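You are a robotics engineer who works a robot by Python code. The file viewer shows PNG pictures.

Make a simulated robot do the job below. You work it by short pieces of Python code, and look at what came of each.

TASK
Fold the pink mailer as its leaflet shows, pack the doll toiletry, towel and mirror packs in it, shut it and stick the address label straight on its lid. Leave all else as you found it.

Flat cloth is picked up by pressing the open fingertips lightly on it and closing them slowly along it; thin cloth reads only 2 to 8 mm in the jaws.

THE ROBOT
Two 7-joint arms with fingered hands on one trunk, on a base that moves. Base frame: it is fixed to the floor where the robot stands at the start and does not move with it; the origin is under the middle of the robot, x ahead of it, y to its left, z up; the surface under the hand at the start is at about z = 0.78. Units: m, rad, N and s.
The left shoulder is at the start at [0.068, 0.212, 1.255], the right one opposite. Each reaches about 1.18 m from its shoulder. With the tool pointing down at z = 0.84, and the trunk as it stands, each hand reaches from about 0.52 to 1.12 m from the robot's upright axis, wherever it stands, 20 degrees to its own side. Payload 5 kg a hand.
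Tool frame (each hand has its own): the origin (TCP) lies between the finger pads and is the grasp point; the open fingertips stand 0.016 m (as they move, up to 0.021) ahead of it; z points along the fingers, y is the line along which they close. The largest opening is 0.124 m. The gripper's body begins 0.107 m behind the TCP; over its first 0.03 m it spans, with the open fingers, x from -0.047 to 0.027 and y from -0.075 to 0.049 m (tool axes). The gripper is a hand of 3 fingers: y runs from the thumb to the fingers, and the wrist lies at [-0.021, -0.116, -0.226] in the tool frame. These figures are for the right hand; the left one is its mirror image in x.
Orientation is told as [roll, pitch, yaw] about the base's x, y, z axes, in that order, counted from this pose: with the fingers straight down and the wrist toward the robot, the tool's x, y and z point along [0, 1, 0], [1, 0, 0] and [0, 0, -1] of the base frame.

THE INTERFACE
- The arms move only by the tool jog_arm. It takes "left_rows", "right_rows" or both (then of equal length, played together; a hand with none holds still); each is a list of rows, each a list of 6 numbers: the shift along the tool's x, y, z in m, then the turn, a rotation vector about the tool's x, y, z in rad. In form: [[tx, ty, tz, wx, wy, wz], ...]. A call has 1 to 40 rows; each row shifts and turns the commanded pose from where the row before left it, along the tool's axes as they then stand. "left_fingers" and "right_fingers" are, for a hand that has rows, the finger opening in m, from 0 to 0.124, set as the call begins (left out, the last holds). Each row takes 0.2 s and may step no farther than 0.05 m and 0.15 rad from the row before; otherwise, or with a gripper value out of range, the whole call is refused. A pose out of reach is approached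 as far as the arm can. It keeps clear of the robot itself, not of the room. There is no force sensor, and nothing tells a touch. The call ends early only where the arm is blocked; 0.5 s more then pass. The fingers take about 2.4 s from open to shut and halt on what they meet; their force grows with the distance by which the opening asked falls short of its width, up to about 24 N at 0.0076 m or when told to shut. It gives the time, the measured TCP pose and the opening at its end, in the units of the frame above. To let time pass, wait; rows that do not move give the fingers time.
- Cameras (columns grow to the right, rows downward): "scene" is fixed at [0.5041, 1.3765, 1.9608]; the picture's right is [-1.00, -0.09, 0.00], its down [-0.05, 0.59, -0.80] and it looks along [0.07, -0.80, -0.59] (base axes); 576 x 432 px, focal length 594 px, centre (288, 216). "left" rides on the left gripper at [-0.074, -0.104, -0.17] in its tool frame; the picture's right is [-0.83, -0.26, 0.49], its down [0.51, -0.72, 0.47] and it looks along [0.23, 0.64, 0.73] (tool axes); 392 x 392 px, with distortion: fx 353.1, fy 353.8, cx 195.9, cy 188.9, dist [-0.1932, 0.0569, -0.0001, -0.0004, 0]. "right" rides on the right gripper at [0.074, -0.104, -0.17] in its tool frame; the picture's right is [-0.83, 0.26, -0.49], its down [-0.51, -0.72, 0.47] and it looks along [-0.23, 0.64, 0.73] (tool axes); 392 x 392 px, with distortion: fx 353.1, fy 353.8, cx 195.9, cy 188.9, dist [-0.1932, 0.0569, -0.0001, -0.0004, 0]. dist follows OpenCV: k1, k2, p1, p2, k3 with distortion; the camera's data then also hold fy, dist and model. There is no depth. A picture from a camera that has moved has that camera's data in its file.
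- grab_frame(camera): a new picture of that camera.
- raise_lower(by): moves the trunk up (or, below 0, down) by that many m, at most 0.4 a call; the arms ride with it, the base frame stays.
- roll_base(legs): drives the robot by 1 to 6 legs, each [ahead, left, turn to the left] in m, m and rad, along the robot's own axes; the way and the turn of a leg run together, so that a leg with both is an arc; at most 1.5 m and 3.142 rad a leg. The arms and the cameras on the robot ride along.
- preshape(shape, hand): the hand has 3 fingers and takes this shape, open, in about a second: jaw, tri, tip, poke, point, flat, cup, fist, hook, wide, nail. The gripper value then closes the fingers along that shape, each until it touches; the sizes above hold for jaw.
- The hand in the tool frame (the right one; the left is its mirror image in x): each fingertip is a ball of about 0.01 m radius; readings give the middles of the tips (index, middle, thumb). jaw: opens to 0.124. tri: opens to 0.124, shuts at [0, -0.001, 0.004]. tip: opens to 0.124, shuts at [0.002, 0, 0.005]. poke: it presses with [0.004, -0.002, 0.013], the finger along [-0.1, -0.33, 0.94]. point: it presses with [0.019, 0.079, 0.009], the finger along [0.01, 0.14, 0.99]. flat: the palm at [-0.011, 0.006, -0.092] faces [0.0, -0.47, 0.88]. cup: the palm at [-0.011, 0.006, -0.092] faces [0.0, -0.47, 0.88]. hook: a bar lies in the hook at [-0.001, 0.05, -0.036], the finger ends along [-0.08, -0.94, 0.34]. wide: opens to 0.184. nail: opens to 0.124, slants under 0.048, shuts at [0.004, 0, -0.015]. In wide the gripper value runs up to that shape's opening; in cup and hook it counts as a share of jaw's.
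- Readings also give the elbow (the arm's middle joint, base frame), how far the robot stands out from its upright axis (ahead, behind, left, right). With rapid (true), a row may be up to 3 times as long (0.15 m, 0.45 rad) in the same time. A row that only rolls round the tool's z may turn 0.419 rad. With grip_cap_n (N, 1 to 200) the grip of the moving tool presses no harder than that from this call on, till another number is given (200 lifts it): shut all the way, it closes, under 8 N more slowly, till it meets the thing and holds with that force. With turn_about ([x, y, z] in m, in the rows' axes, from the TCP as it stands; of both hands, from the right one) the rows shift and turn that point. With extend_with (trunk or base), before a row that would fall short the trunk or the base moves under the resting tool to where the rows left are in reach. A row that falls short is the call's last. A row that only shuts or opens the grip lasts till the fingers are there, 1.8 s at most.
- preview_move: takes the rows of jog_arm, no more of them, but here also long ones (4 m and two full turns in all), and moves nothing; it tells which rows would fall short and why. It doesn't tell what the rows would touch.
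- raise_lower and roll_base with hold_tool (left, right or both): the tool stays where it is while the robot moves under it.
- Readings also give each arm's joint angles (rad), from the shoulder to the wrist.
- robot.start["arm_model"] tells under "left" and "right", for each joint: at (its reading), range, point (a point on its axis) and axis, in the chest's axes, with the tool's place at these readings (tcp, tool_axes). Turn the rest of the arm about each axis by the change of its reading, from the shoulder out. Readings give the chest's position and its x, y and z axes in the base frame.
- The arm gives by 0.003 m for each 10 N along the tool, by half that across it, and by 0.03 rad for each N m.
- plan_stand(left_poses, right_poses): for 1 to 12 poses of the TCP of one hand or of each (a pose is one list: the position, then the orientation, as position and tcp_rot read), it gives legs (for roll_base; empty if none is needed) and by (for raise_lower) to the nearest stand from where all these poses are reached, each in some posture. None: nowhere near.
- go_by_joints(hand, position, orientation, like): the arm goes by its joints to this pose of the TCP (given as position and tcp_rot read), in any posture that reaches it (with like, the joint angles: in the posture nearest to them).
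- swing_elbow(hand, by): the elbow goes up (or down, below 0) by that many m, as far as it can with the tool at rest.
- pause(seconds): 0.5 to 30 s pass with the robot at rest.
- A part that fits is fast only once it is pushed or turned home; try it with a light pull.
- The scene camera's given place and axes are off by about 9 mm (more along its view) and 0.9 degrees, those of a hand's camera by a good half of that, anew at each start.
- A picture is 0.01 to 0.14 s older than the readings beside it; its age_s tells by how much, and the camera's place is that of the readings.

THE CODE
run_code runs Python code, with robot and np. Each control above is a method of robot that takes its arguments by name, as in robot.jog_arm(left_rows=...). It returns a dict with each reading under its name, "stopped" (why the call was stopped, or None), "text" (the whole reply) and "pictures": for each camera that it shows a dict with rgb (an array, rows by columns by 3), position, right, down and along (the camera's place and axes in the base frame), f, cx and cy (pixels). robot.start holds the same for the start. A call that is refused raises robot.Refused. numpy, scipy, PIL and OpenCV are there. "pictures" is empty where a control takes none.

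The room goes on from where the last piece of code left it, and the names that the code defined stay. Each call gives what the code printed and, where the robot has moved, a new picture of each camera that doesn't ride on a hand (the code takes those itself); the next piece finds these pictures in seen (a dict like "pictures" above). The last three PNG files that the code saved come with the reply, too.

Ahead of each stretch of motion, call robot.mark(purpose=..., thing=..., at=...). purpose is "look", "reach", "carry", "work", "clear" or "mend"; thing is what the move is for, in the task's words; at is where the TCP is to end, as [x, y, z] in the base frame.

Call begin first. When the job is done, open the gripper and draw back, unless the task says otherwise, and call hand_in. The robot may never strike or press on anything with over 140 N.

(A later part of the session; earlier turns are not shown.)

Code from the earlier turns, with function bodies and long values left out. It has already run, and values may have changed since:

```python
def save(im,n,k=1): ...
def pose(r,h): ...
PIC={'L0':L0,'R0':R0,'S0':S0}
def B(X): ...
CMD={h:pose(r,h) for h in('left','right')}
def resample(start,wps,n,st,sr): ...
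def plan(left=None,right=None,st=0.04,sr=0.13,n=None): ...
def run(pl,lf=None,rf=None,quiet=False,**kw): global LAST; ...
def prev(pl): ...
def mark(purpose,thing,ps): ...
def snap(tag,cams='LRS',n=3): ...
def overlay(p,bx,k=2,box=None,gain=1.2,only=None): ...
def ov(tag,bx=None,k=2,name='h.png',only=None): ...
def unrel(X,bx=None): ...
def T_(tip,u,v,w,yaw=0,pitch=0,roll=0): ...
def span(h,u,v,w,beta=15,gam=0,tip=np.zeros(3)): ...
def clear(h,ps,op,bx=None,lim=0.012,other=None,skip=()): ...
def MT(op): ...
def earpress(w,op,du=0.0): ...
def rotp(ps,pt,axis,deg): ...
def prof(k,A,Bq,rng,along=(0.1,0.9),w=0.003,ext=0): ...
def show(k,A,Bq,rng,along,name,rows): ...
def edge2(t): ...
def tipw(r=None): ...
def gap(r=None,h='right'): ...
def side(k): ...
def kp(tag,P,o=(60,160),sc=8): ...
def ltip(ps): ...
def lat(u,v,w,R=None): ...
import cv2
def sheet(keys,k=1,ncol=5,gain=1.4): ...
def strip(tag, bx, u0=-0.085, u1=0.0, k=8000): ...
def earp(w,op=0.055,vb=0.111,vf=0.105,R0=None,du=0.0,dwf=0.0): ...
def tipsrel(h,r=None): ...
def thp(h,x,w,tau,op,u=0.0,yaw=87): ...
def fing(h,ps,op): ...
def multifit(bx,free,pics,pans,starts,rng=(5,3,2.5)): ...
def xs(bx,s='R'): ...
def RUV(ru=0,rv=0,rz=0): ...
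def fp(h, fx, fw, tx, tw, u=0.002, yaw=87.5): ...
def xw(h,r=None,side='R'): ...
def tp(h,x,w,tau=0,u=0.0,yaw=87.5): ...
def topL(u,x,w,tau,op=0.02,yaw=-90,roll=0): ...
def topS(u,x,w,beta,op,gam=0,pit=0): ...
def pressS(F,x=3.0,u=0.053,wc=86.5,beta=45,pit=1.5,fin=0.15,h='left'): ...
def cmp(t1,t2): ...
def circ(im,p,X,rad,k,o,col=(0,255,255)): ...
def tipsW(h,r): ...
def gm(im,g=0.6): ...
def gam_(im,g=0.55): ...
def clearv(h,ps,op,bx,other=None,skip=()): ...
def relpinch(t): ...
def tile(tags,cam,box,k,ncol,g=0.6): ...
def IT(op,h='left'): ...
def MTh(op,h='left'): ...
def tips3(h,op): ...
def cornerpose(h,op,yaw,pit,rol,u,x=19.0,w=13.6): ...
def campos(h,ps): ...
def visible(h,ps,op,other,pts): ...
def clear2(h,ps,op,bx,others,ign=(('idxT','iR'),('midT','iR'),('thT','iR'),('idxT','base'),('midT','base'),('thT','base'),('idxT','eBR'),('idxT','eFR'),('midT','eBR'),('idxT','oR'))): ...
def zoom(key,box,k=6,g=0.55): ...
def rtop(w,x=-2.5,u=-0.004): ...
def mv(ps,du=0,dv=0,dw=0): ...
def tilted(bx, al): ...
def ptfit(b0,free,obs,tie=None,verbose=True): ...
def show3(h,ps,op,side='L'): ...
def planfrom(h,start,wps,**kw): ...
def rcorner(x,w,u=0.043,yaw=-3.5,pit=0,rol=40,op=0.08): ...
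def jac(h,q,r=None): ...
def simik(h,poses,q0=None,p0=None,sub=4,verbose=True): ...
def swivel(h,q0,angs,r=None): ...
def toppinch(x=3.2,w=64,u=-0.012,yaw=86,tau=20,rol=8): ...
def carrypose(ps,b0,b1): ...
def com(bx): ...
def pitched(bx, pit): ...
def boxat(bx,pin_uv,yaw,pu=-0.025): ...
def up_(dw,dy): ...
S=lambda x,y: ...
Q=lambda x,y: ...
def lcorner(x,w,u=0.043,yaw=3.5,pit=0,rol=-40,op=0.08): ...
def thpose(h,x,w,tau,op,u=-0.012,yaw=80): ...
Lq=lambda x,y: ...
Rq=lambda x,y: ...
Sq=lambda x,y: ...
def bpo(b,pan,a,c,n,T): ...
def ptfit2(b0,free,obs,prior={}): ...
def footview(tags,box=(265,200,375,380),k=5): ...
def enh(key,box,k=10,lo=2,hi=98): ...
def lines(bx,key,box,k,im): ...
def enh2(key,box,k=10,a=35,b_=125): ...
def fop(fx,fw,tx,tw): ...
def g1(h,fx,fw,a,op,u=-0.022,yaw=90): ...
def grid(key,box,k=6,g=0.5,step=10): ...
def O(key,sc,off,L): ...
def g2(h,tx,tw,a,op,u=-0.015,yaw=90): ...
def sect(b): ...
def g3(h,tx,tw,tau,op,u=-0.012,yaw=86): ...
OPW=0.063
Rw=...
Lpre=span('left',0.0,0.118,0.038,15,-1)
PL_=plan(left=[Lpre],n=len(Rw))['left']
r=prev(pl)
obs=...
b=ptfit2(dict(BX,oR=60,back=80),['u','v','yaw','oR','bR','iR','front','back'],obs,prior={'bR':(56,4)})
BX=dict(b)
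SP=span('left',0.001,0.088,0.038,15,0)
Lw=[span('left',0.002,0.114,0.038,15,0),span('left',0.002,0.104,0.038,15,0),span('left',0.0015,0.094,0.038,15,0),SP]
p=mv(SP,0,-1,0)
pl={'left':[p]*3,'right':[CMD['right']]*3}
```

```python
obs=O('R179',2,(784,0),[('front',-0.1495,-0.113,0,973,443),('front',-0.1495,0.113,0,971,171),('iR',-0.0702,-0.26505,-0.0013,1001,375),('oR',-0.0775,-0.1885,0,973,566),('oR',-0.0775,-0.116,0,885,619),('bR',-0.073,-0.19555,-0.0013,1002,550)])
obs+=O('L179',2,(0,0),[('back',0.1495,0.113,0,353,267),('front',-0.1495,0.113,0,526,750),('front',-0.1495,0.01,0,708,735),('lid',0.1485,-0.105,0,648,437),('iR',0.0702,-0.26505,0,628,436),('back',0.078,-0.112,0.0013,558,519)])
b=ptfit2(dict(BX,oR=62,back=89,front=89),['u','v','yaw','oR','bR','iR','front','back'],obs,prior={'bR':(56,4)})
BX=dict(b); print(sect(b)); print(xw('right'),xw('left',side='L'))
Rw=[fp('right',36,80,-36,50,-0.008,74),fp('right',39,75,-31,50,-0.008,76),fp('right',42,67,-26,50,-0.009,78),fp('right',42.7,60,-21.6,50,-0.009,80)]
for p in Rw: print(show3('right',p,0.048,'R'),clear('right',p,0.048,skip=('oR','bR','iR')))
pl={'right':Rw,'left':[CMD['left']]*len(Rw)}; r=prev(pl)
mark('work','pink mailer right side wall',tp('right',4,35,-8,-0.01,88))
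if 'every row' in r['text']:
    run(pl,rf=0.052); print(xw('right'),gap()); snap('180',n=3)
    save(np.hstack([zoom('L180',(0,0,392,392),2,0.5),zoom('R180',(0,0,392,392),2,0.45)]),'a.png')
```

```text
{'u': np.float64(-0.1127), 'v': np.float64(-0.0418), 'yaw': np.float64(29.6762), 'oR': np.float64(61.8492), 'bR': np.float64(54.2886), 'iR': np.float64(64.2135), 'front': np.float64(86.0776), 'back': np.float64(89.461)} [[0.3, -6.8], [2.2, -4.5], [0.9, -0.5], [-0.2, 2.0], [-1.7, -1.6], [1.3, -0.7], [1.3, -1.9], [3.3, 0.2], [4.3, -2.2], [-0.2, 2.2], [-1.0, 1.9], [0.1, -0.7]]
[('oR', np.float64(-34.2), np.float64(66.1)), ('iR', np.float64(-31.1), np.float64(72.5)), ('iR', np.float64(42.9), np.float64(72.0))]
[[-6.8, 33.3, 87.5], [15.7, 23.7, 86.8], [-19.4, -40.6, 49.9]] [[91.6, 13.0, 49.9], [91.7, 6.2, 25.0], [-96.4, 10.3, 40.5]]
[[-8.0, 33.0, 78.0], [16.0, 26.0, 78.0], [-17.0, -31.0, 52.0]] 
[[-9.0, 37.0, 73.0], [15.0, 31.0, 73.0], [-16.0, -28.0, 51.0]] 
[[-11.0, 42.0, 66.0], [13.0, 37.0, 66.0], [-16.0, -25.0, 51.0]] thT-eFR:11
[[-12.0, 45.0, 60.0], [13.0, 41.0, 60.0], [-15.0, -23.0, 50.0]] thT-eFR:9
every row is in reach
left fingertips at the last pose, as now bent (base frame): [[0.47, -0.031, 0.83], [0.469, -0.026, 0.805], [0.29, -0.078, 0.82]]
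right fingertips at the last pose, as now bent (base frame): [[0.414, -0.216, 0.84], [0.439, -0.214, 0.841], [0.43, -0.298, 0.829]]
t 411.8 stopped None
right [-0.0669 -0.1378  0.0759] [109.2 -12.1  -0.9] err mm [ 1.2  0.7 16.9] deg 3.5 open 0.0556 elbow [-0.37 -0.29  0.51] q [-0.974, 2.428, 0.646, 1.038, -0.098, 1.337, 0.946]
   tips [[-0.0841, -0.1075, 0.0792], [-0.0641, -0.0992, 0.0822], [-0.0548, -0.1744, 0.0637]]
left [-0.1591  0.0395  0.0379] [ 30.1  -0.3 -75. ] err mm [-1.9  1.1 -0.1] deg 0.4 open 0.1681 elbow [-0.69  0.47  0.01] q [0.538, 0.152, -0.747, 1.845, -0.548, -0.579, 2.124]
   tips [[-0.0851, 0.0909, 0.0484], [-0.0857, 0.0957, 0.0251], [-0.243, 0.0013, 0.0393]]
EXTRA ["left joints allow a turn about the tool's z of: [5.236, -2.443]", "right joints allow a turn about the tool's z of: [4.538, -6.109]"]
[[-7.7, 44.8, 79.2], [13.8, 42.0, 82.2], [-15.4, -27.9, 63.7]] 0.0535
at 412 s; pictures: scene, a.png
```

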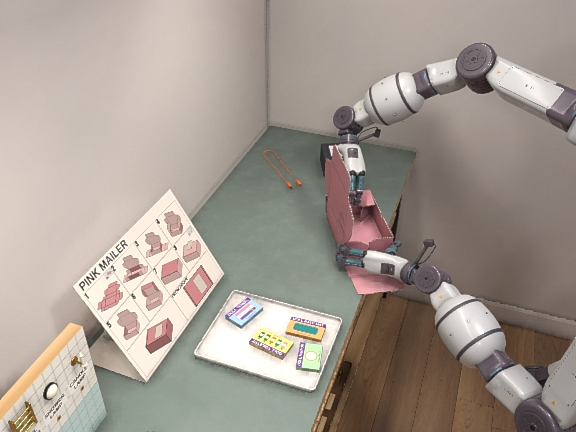

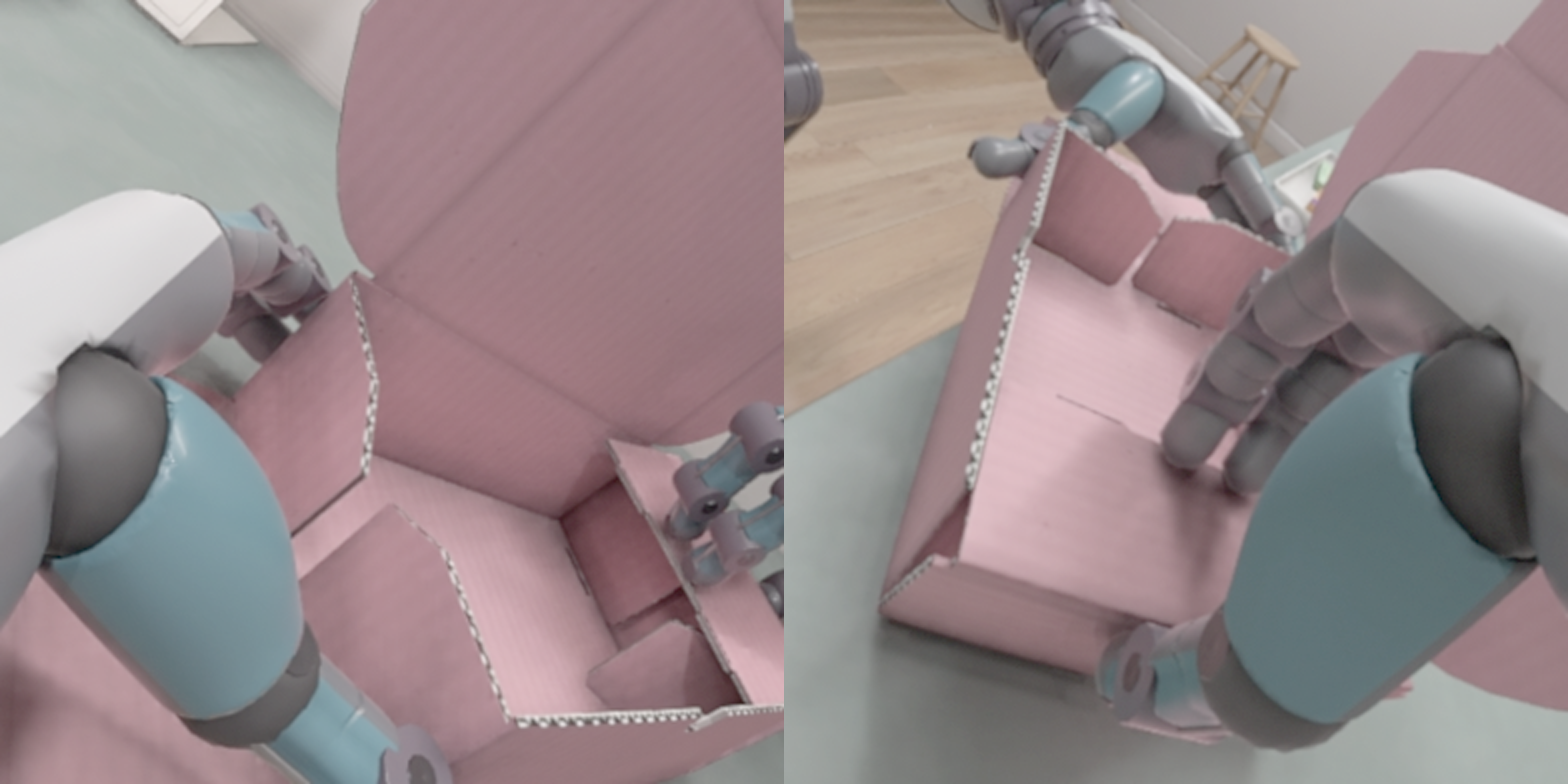

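```python
Rw=[fp('right',41,73,-26,55,-0.009,79),fp('right',37,86,-29,57,-0.009,78),fp('right',35,91,-30,58,-0.009,78)]
pl={'right':Rw,'left':[CMD['left']]*len(Rw)}; r=prev(pl)
mark('mend','pink mailer right side wall',Rw[-1])
run(pl,rf=0.056); print(xw('right'),gap()); snap('181',n=3)
save(np.hstack([zoom('L181',(0,0,392,392),2,0.5),zoom('R181',(0,0,392,392),2,0.45)]),'a.png')
```

```text
every row is in reach
left fingertips at the last pose, as now bent (base frame): [[0.468, -0.033, 0.829], [0.468, -0.027, 0.805], [0.292, -0.079, 0.82]]
right fingertips at the last pose, as now bent (base frame): [[0.42, -0.234, 0.87], [0.443, -0.232, 0.872], [0.429, -0.3, 0.836]]
Traceback (most recent call last):
  File "code330", line 4, in <module>
    run(pl,rf=0.056); print(xw('right'),gap()); snap('181',n=3)
    ~~~^^^^^^^^^^^^^
  File "code6", line 50, in run
    r=robot.jog_arm(**k,**kw); LAST=r; LOG.append(r)
Refused: row 2 steps farther than a row can; nothing moved
at 412 s; pictures: scene
```

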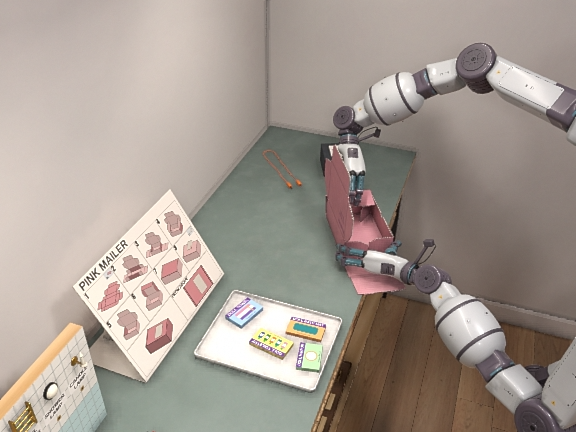

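```python
pl=plan(right=Rw); pl['left']=[CMD['left']]*len(pl['right'])
run(pl,rf=0.056); print(xw('right'),gap()); snap('181',n=3)
save(np.hstack([zoom('L181',(0,0,392,392),2,0.5),zoom('R181',(0,0,392,392),2,0.45)]),'a.png')
```

```text
t 413.8 stopped None
right [-0.0644 -0.1461  0.0772] [107.8 -26.9  -0.2] err mm [-0.6  0.5 -0.9] deg 0.2 open 0.0557 elbow [-0.36 -0.28  0.45] q [-1.138, 2.445, 0.744, 0.801, 0.07, 1.609, 0.899]
   tips [[-0.0843, -0.115, 0.0899], [-0.0612, -0.1083, 0.0895], [-0.0542, -0.1779, 0.0568]]
left [-0.1591  0.0392  0.0371] [ 30.2  -0.3 -74.9] err mm [-1.9  0.8 -0.9] deg 0.4 open 0.1667 elbow [-0.69  0.47  0.01] q [0.534, 0.15, -0.747, 1.85, -0.548, -0.581, 2.122]
   tips [[-0.086, 0.0894, 0.048], [-0.0887, 0.0953, 0.0252], [-0.2415, 0.0012, 0.0385]]
EXTRA ["left joints allow a turn about the tool's z of: [5.236, -2.443]", "right joints allow a turn about the tool's z of: [2.094, -0.349]"]
[[-11.6, 38.3, 89.9], [11.8, 32.7, 89.5], [-16.6, -31.2, 56.8]] 0.0556
at 414 s; pictures: scene, a.png
```

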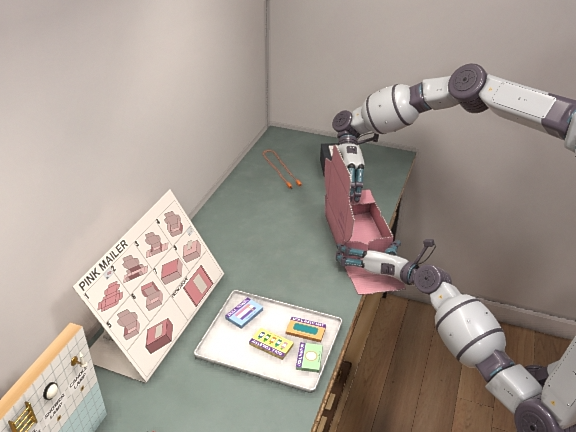

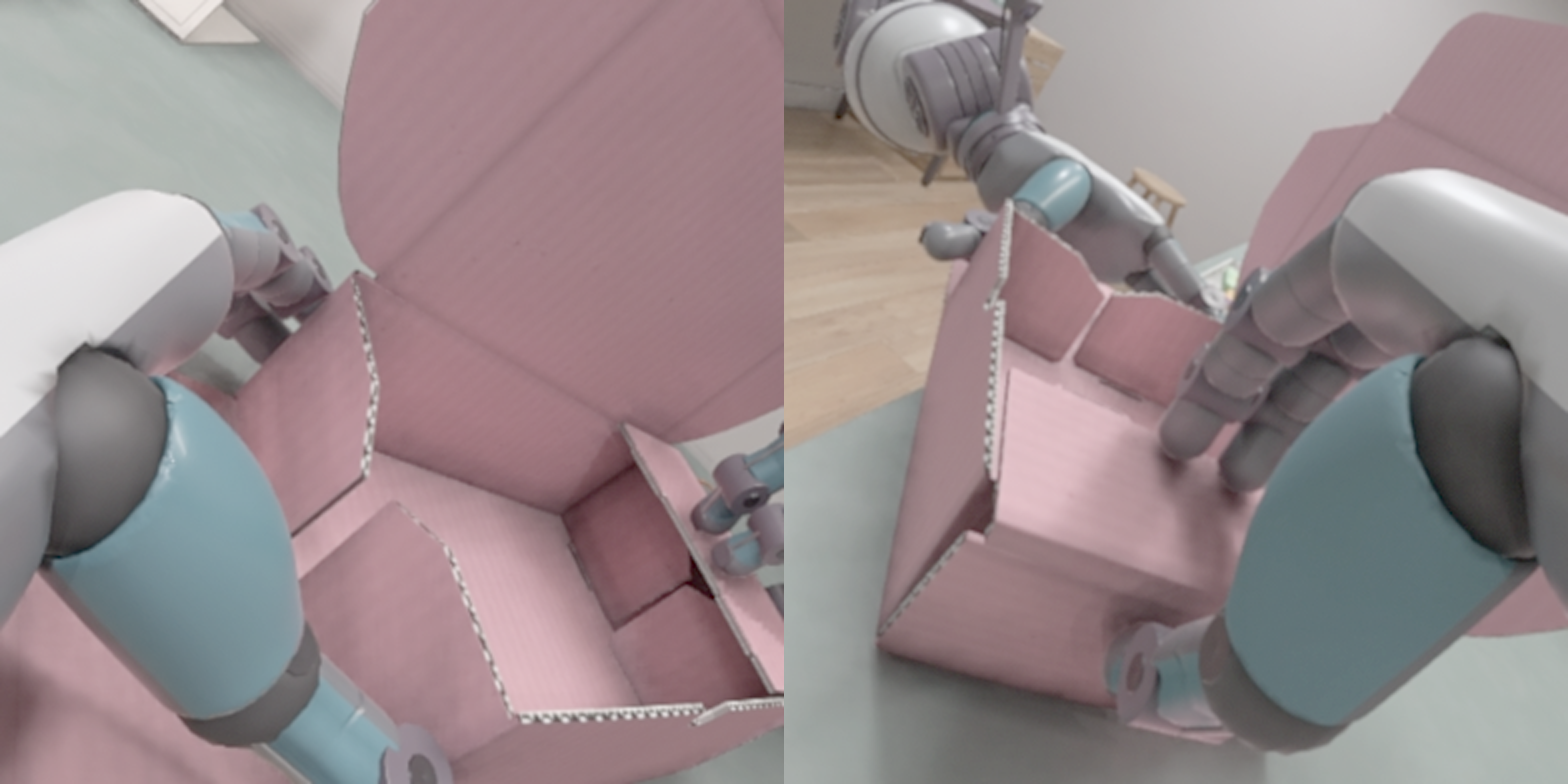

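```python
Rw=[g3('right',-25,58,26,0.056,-0.009,80),g3('right',-19,57,25,0.056,-0.009,82),g3('right',-15,56,24,0.056,-0.009,84),g3('right',-12,55,22,0.056,-0.009,85)]
for p in Rw: print(show3('right',p,0.056,'R'))
pl={'right':Rw,'left':[CMD['left']]*len(Rw)}; r=prev(pl)
mark('work','pink mailer right side wall',Rw[-1])
run(pl,lf=0.1655); print(xw('right'),gap()); snap('182',n=3)
save(np.hstack([zoom('L182',(0,0,392,392),2,0.5),zoom('R182',(0,0,392,392),2,0.45)]),'a.png')
```

```text
[[-12.0, 45.0, 91.0], [13.0, 40.0, 91.0], [-15.0, -25.0, 58.0]]
[[-13.0, 51.0, 89.0], [12.0, 48.0, 89.0], [-14.0, -19.0, 57.0]]
[[-14.0, 56.0, 87.0], [11.0, 53.0, 87.0], [-13.0, -15.0, 56.0]]
[[-15.0, 60.0, 83.0], [10.0, 57.0, 83.0], [-12.0, -12.0, 55.0]]
every row is in reach
left fingertips at the last pose, as now bent (base frame): [[0.468, -0.034, 0.828], [0.467, -0.027, 0.805], [0.294, -0.08, 0.82]]
right fingertips at the last pose, as now bent (base frame): [[0.408, -0.211, 0.862], [0.432, -0.207, 0.862], [0.429, -0.279, 0.835]]
t 415.1 stopped None
right [-0.0756 -0.127   0.0721] [114.9 -21.8  -0.3] err mm [-1.4  0.8 -1. ] deg 0.3 open 0.0554 elbow [-0.36 -0.27  0.47] q [-1.08, 2.47, 0.698, 0.89, -0.024, 1.562, 0.862]
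   tips [[-0.0996, -0.0977, 0.0816], [-0.0773, -0.0867, 0.0817], [-0.061, -0.1584, 0.0536]]
left [-0.1603  0.0387  0.0369] [ 30.2  -0.3 -74.9] err mm [-3.1  0.2 -1.1] deg 0.4 open 0.1582 elbow [-0.7   0.47  0.01] q [0.531, 0.15, -0.745, 1.85, -0.553, -0.581, 2.124]
   tips [[-0.0867, 0.087, 0.046], [-0.0892, 0.0913, 0.0237], [-0.2422, -0.0002, 0.0386]]
EXTRA ["left joints allow a turn about the tool's z of: [5.236, -2.443]", "right joints allow a turn about the tool's z of: [2.094, -0.698]"]
[[-16.4, 60.9, 81.6], [8.5, 59.4, 81.7], [-12.8, -10.9, 53.6]] 0.0556
at 415 s; pictures: scene, a.png
```

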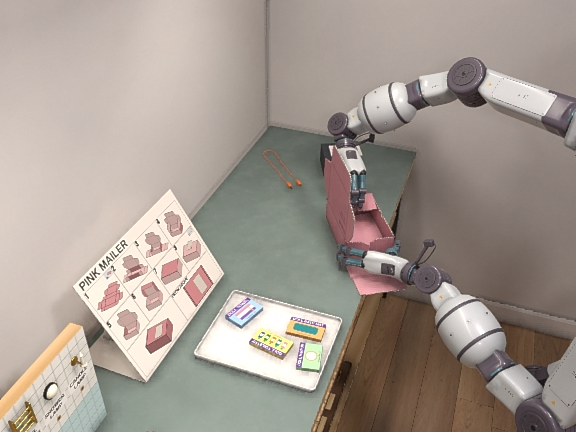

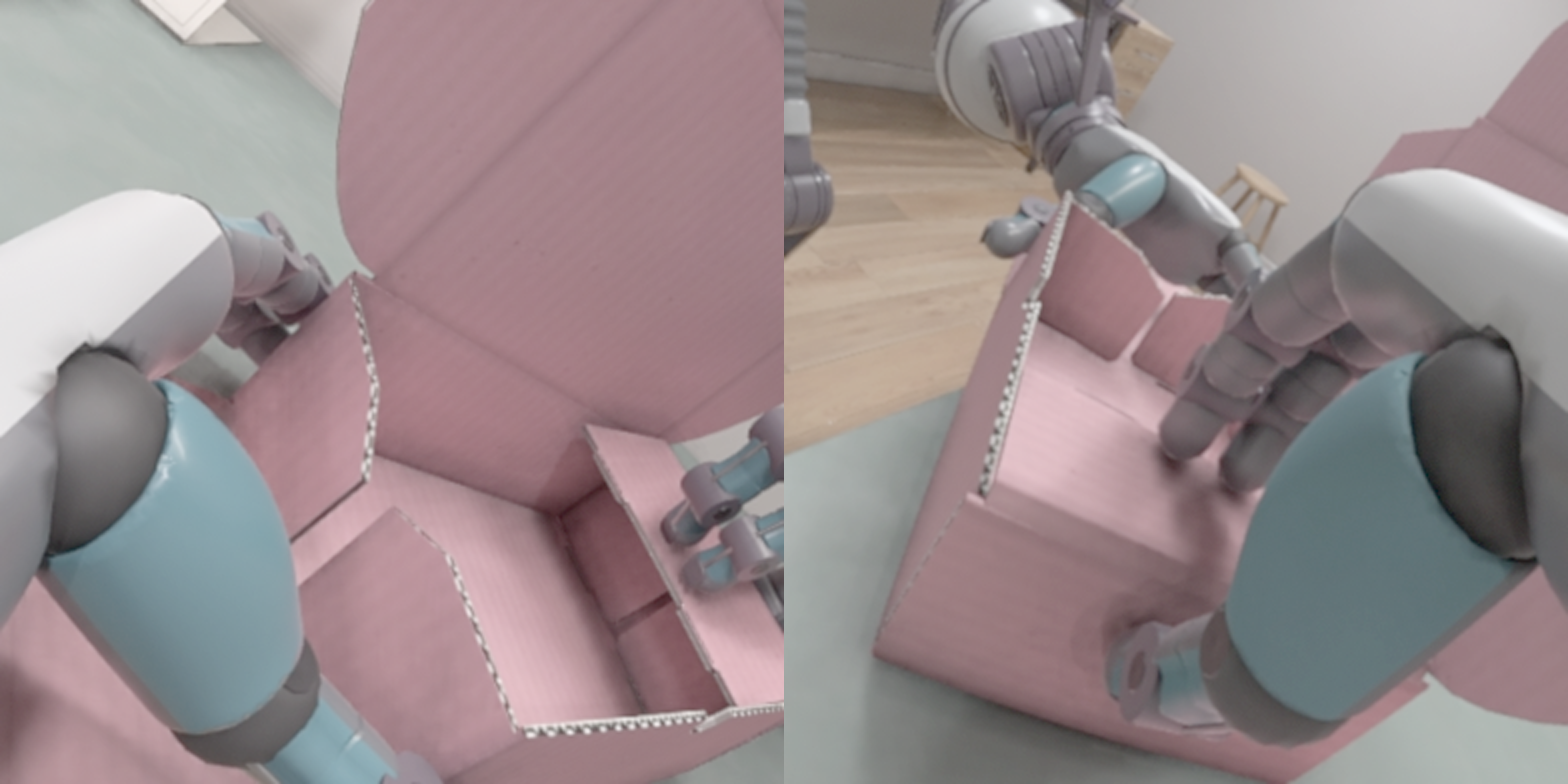

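```python
Rw=[g3('right',-12,54,15,0.056,-0.009,86),g3('right',-12,52,8,0.056,-0.009,87)]
pl={'right':Rw,'left':[CMD['left']]*len(Rw)}; r=prev(pl)
mark('work','pink mailer right inner wall',tp('right',4,35,-8,-0.01,88))
r=run(pl,quiet=True); print(xw('right'),gap()); 
e=(pose(r,'right')[0]-CMD['right'][0])[2]; print(e)
if e<0.005:
    Rw=[fp('right',56,55,-12,50,-0.009,87),fp('right',48,48,-12,47,-0.010,88),fp('right',42,43,-12,44,-0.010,88)]
    pl={'right':Rw,'left':[CMD['left']]*len(Rw)}
    run(pl,rf=0.037); print(xw('right'),gap())
snap('183',n=3)
save(np.hstack([zoom('L183',(0,0,392,392),2,0.5),zoom('R183',(0,0,392,392),2,0.45)]),'a.png')
```

```text
every row is in reach
left fingertips at the last pose, as now bent (base frame): [[0.467, -0.036, 0.828], [0.466, -0.031, 0.804], [0.295, -0.081, 0.819]]
right fingertips at the last pose, as now bent (base frame): [[0.406, -0.207, 0.841], [0.429, -0.201, 0.841], [0.43, -0.279, 0.831]]
[[-17.1, 64.2, 60.9], [7.8, 63.4, 60.9], [-11.7, -12.3, 52.8]] 0.0555
-0.000719236661928746
t 418.0 stopped None
right [-0.0711 -0.1355  0.0456] [117.8   1.1  -0.2] err mm [ 0.3 -1.  -1.9] deg 0.2 open 0.0333 elbow [-0.36 -0.27  0.53] q [-0.892, 2.485, 0.552, 1.173, -0.278, 1.171, 0.946]
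   tips [[-0.0884, -0.1216, 0.041], [-0.0696, -0.1067, 0.0425], [-0.0596, -0.1573, 0.0444]]
left [-0.1612  0.0392  0.0377] [ 30.2  -0.3 -74.9] err mm [-4.   0.7 -0.3] deg 0.4 open 0.1666 elbow [-0.69  0.47  0.  ] q [0.538, 0.152, -0.747, 1.857, -0.545, -0.588, 2.119]
   tips [[-0.0851, 0.0937, 0.0487], [-0.0887, 0.0975, 0.0247], [-0.2487, 0.0006, 0.0403]]
EXTRA ["left joints allow a turn about the tool's z of: [5.236, -2.443]", "right joints allow a turn about the tool's z of: [4.363, -5.76]"]
[[-18.4, 34.6, 41.0], [5.3, 38.3, 42.5], [-11.0, -10.7, 44.4]] 0.0241
at 418 s; pictures: scene, a.png
```

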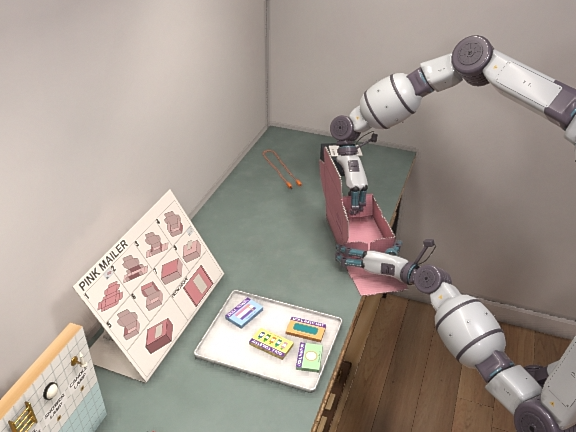

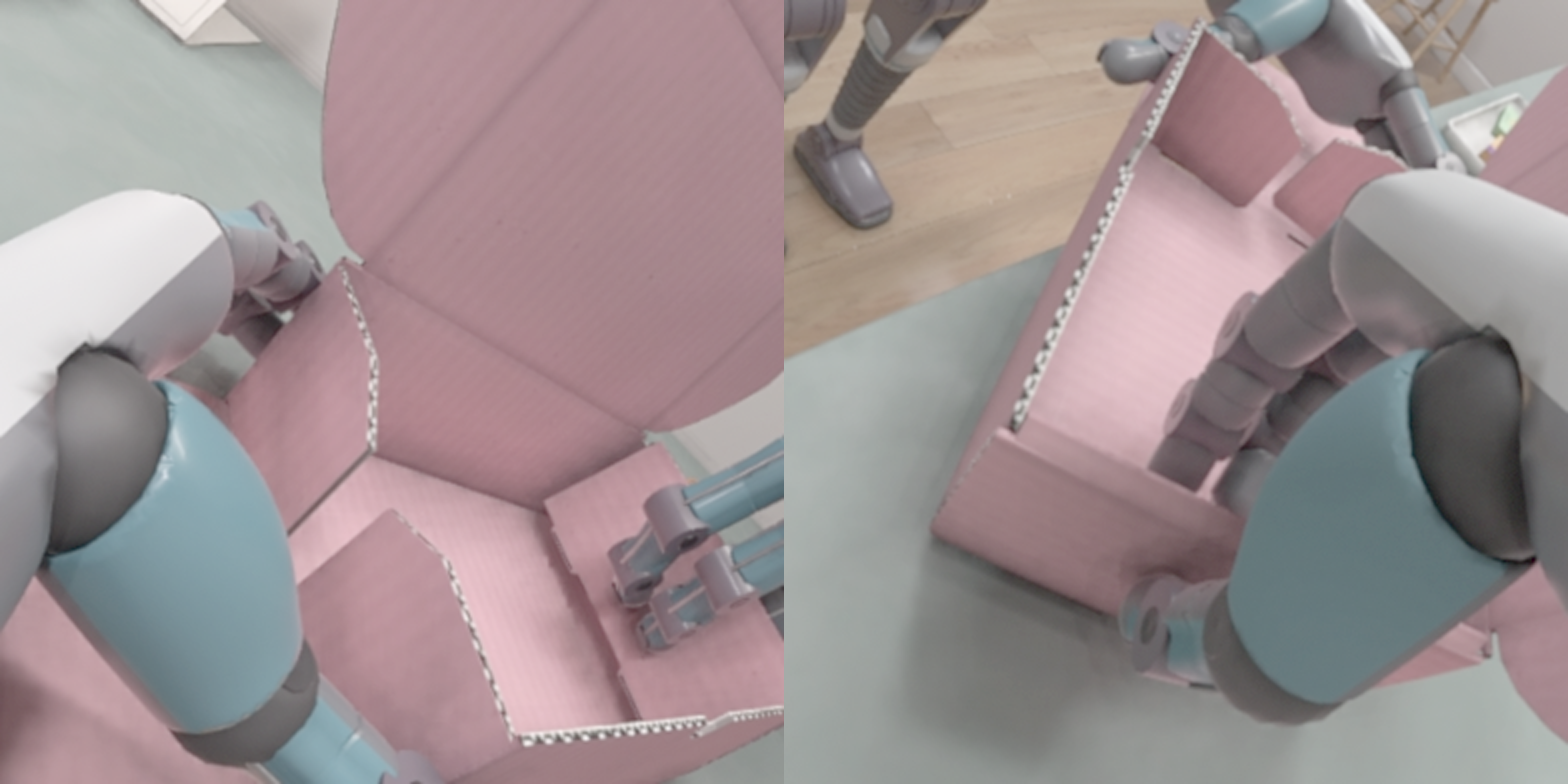

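```python
Rw=[tp('right',10,39,-2,-0.011,88),tp('right',7,36.5,-5,-0.011,88),tp('right',5,35,-7,-0.011,88)]
pl={'right':Rw,'left':[CMD['left']]*3}; prev(pl)
run(pl,rf=0.017,quiet=True); print(xw('right'),gap())
Rw=[tp('right',4,34.5,-7,-0.011,88),tp('right',4,34,-7,-0.011,88)]
run({'right':Rw,'left':[CMD['left']]*2},rf=0.0); print(xw('right'),gap())
snap('184',n=4)
save(np.hstack([zoom('L184',(0,0,392,392),2,0.5),zoom('R184',(0,0,392,392),2,0.45)]),'a.png')
ov('184',dict(BX,oR=90.5,bR=68,iR=111,front=91,back=89),only=('oR','bR','iR','base','front','back'))
```

```text
every row is in reach
left fingertips at the last pose, as now bent (base frame): [[0.471, -0.031, 0.829], [0.469, -0.026, 0.805], [0.289, -0.079, 0.82]]
right fingertips at the last pose, as now bent (base frame): [[0.413, -0.245, 0.812], [0.435, -0.234, 0.812], [0.431, -0.285, 0.819]]
[[-19.2, 17.6, 35.4], [3.8, 18.7, 36.2], [-11.1, -9.1, 41.2]] 0.0059
t 420.2 stopped None
right [-0.0681 -0.1433  0.0406] [117.6   6.8  -0.3] err mm [-1.1  0.9  2.6] deg 0.3 open 0.0127 elbow [-0.36 -0.27  0.54] q [-0.874, 2.489, 0.539, 1.213, -0.365, 1.087, 1.0]
   tips [[-0.0815, -0.1381, 0.0351], [-0.0609, -0.1253, 0.0357], [-0.0625, -0.1552, 0.0404]]
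left [-0.1612  0.0391  0.037 ] [ 30.3  -0.3 -74.9] err mm [-4.1  0.7 -1. ] deg 0.4 open 0.1674 elbow [-0.7   0.47  0.01] q [0.532, 0.148, -0.744, 1.854, -0.55, -0.585, 2.122]
   tips [[-0.0866, 0.092, 0.0471], [-0.0888, 0.0975, 0.024], [-0.2518, 0.0006, 0.0401]]
EXTRA ["left joints allow a turn about the tool's z of: [5.236, -2.443]", "right joints allow a turn about the tool's z of: [4.189, -5.585]"]
[[-20.6, 16.8, 35.1], [3.7, 17.8, 35.7], [-12.6, -7.4, 40.4]] 0.0034
at 420 s; pictures: scene, a.png, h.png
```

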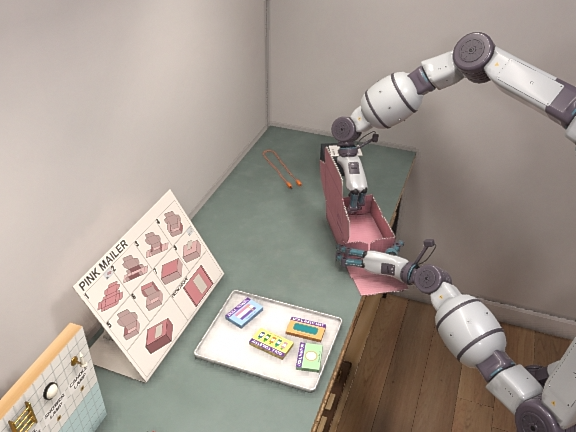

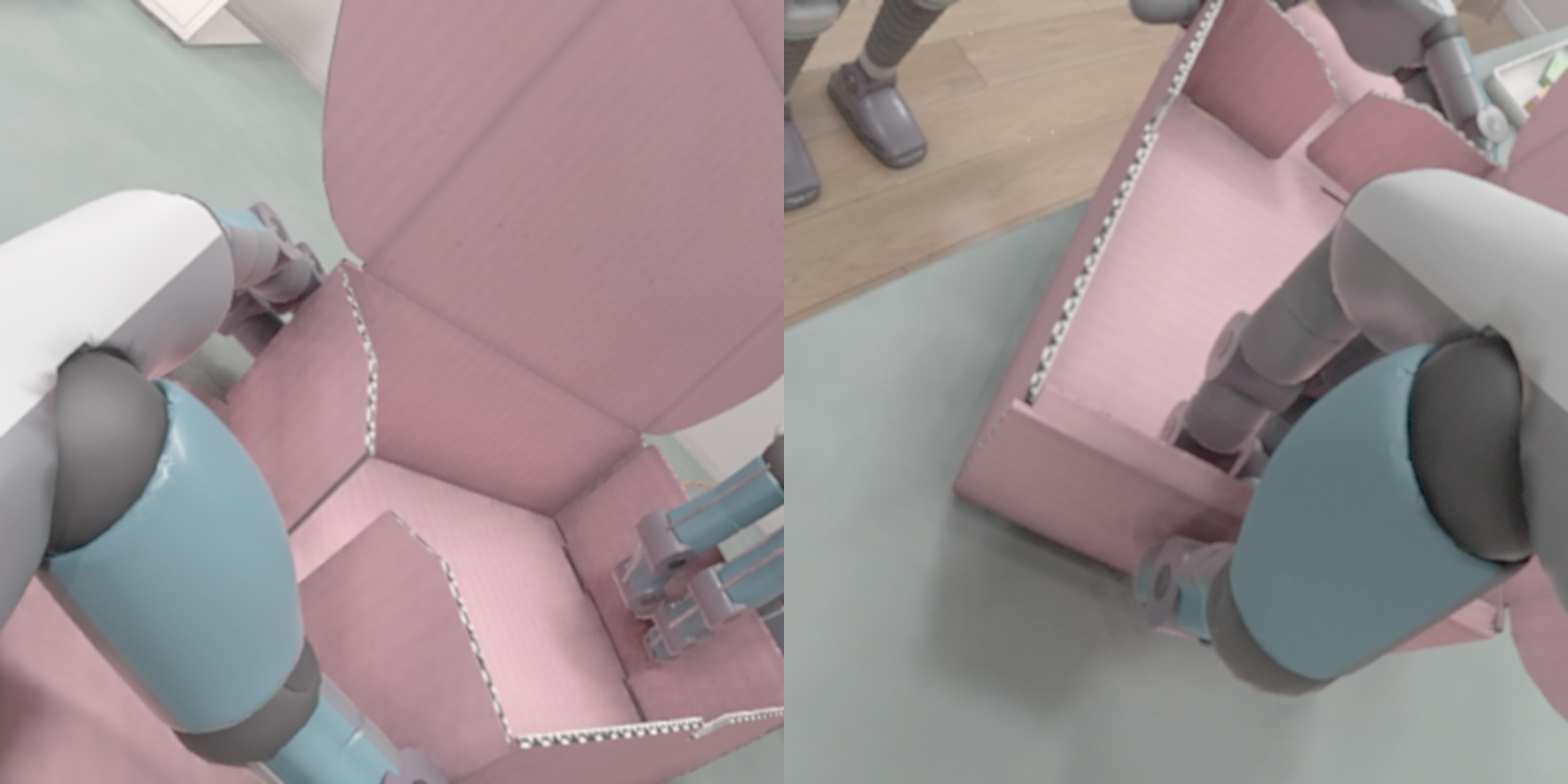

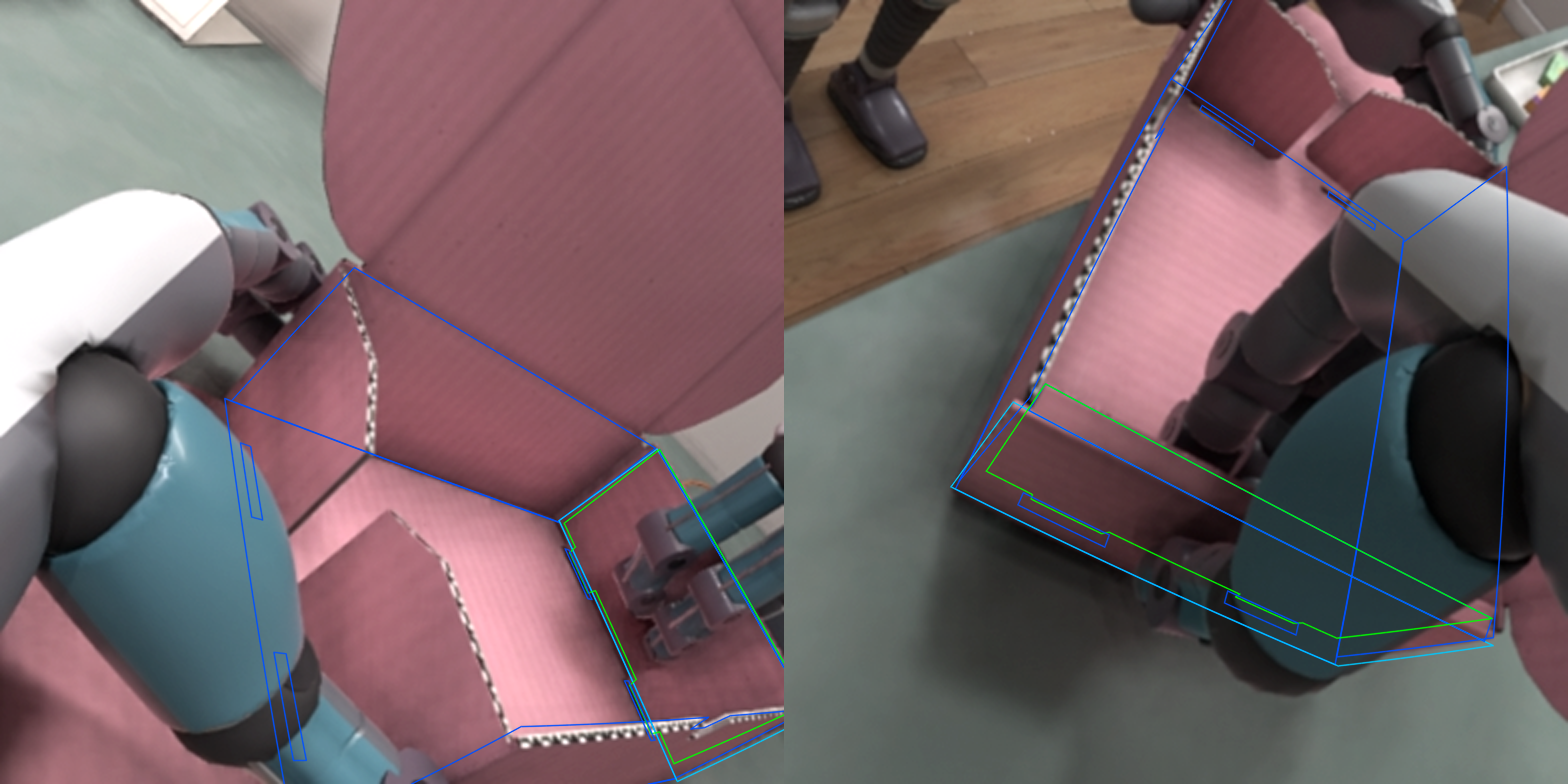

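```python
BX.update(oR=90,bR=68,iR=111,front=83,back=83)
La=[mv(CMD['left'],0,1,0),span('left',0.001,0.10,0.038,15),span('left',0.001,0.125,0.04,15),span('left',0.0,0.155,0.046,15)]
Lb=[span('left',-0.006,0.19,0.07,18),T_(np.zeros(3),-0.014,0.185,0.10,0,0,-66),T_(np.zeros(3),-0.014,0.13,0.118,0,0,-58),T_(np.zeros(3),-0.012,0.05,0.112,2,0,-48),lcorner(80,47,0.042,4),lcorner(42,24,0.043,3.5)]
P=resample(La[-1],Lb,14,0.03,0.13)
for i,p in enumerate(P):
    op=max(0.08,0.184-0.045*0.2*i); print(i,round(op,3),(unrel(B(p[0]))*1000).round(),clear('left',p,op,other=(CMD['right'],0.003)))
pl={'left':La+P,'right':[CMD['right']]*(len(La)+len(P))}; r=prev(pl)
```

```text
0 0.184 [ -4. 175.  60.] 
1 0.175 [ -8. 189.  77.] 
2 0.166 [-14. 184. 100.] 
3 0.157 [-14. 160. 108.] idxT-wL:6
4 0.148 [-14. 136. 116.] midT-wL:7
5 0.139 [-14. 112. 117.] midT-wL:11
6 0.13 [-13.  87. 115.] 
7 0.121 [-12.  62. 113.] 
8 0.112 [-11.  39. 105.] 
9 0.103 [-11.  18.  91.] thT-front:7
10 0.094 [-10.  -3.  78.] thT-front:7
11 0.085 [ -9. -25.  64.] thT-front:10
12 0.08 [ -8. -46.  51.] thT-front:12 idxT-OTHERmid:22
13 0.08 [ -7. -67.  38.] midT-base:11 thT-front:11 idxT-OTHERmid:19
every row is in reach
left fingertips at the last pose, as now bent (base frame): [[0.504, -0.19, 0.831], [0.499, -0.172, 0.815], [0.322, -0.243, 0.827]]
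right fingertips at the last pose, as now bent (base frame): [[0.415, -0.254, 0.812], [0.438, -0.247, 0.813], [0.429, -0.275, 0.817]]
at 420 s; pictures: scene
```

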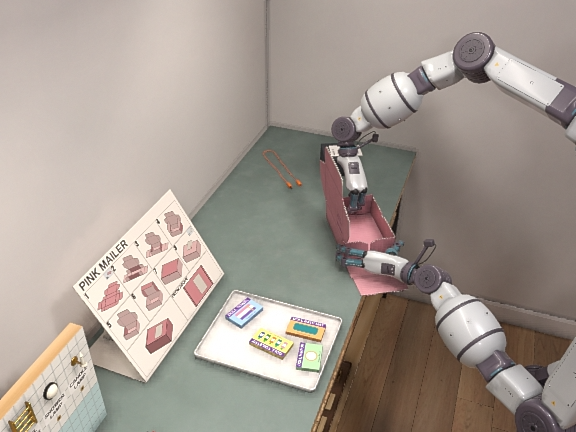

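```python
Lb=[span('left',-0.010,0.19,0.07,18),T_(np.zeros(3),-0.024,0.185,0.10,0,0,-66),T_(np.zeros(3),-0.024,0.13,0.118,0,0,-58),T_(np.zeros(3),-0.012,0.05,0.114,2,0,-48),lcorner(80,49,0.044,4),lcorner(42,24,0.044,3.5)]
P=resample(La[-1],Lb,14,0.03,0.13)
mark('reach','pink mailer right inner wall',lcorner(20,9))
run({'left':La,'right':[CMD['right']]*len(La)},lf=0.184,quiet=True)
run({'left':P,'right':[CMD['right']]*len(P)},lf=0.08)
print(xw('left'),xw('right'),gap())
snap('185',n=4); ov('185',BX,only=('oR','bR','iR','base','front','back'))
save(np.hstack([zoom('L185',(0,0,392,392),2,0.5),zoom('R185',(0,0,392,392),2,0.45)]),'a.png')
```

```text
t 424.9 stopped None
left [-0.0831 -0.1021  0.0385] [ 33.7  -0.2 -40. ] err mm [1.8 1.2 0.8] deg 0.5 open 0.0792 elbow [-0.43  0.37  0.13] q [1.19, -0.042, -1.218, 1.485, -0.134, -1.363, 2.084]
   tips [[-0.0372, -0.0826, 0.0405], [-0.0465, -0.0677, 0.0252], [-0.1226, -0.132, 0.0348]]
right [-0.0679 -0.1435  0.04  ] [117.7   6.8  -0.2] err mm [-0.9  0.6  2. ] deg 0.3 open 0.0121 elbow [-0.36 -0.27  0.54] q [-0.876, 2.491, 0.539, 1.213, -0.367, 1.089, 1.0]
   tips [[-0.0793, -0.1389, 0.0348], [-0.0601, -0.1255, 0.0367], [-0.0623, -0.1555, 0.0398]]
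EXTRA ["left joints allow a turn about the tool's z of: [6.283, -1.571]", "right joints allow a turn about the tool's z of: [1.745, -3.491]"]
[[45.4, 43.1, 40.5], [44.7, 60.7, 25.2], [-53.3, 42.5, 34.8]] [[-19.0, 15.1, 34.8], [4.2, 17.2, 36.7], [-12.5, -7.8, 39.8]] 0.002
at 425 s; pictures: scene, h.png, a.png
```

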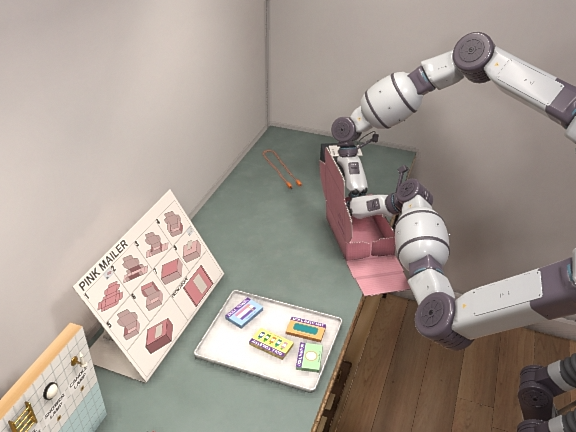

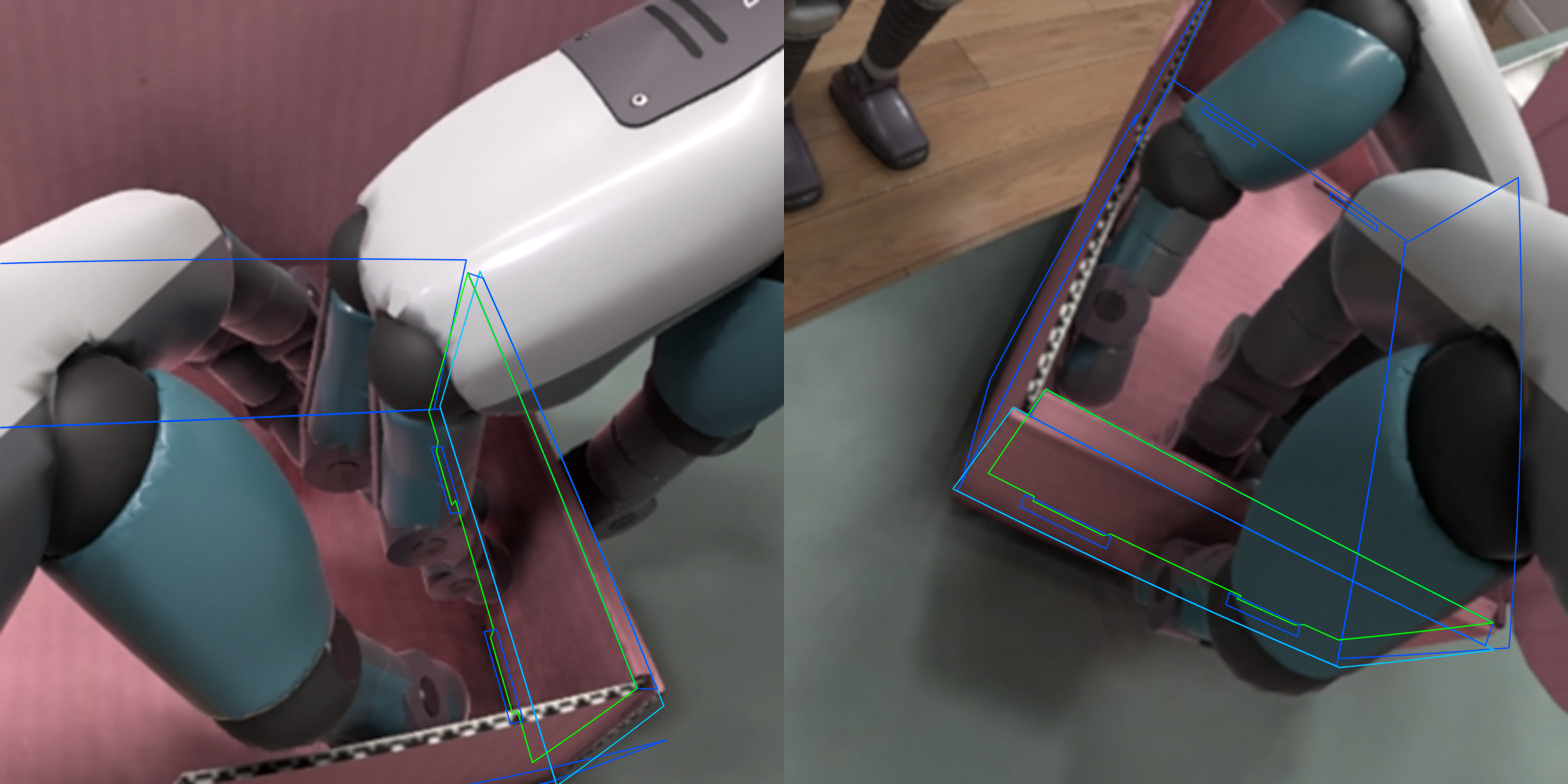

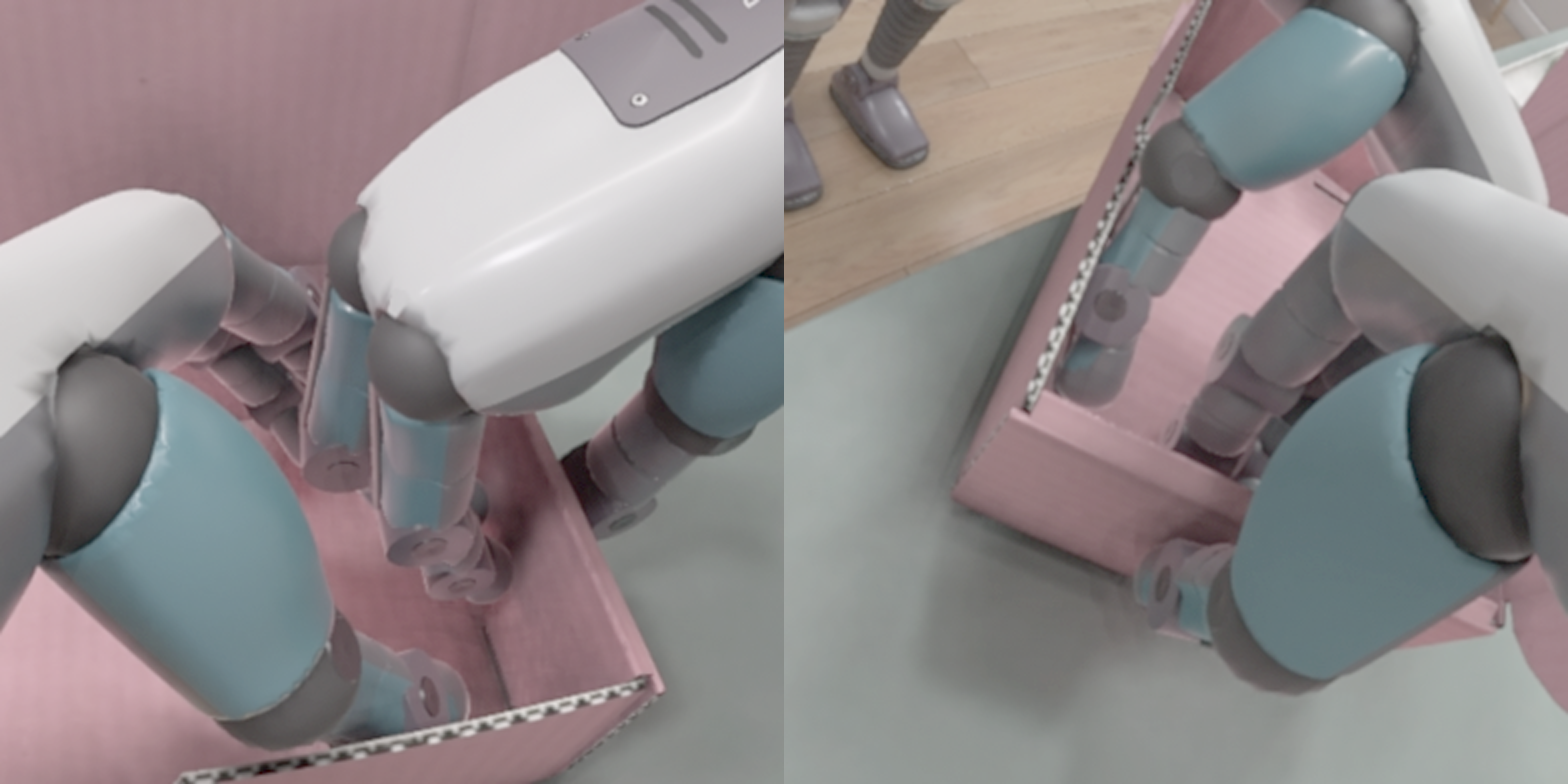

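```python
ks=['R77','R79','R80','R81','R88','R90','R94','R117']
ims=[]
for k in ks:
    if k not in PIC: k='R'+str(int(k[1:])-1)
    im=zoom(k,(0,0,392,392),1.25,0.55).copy(); cv2.putText(im,k,(5,20),0,0.7,(255,255,0),2); ims.append(im)
save(np.vstack([np.hstack(ims[i:i+4]) for i in range(0,len(ims),4)]),'b.png')
save(np.hstack([zoom('S185',(305,130,415,310),5,0.7),overlay(PIC['S185'],dict(BX,back=87,front=91),5,box=(305,130,415,310))]),'c.png')
save(np.hstack([zoom('L185',(225,290,345,392),7,0.45),zoom('R185',(290,270,392,372),7,0.5)]),'a.png')
```

```text
at 425 s; pictures: b.png, c.png, a.png
```

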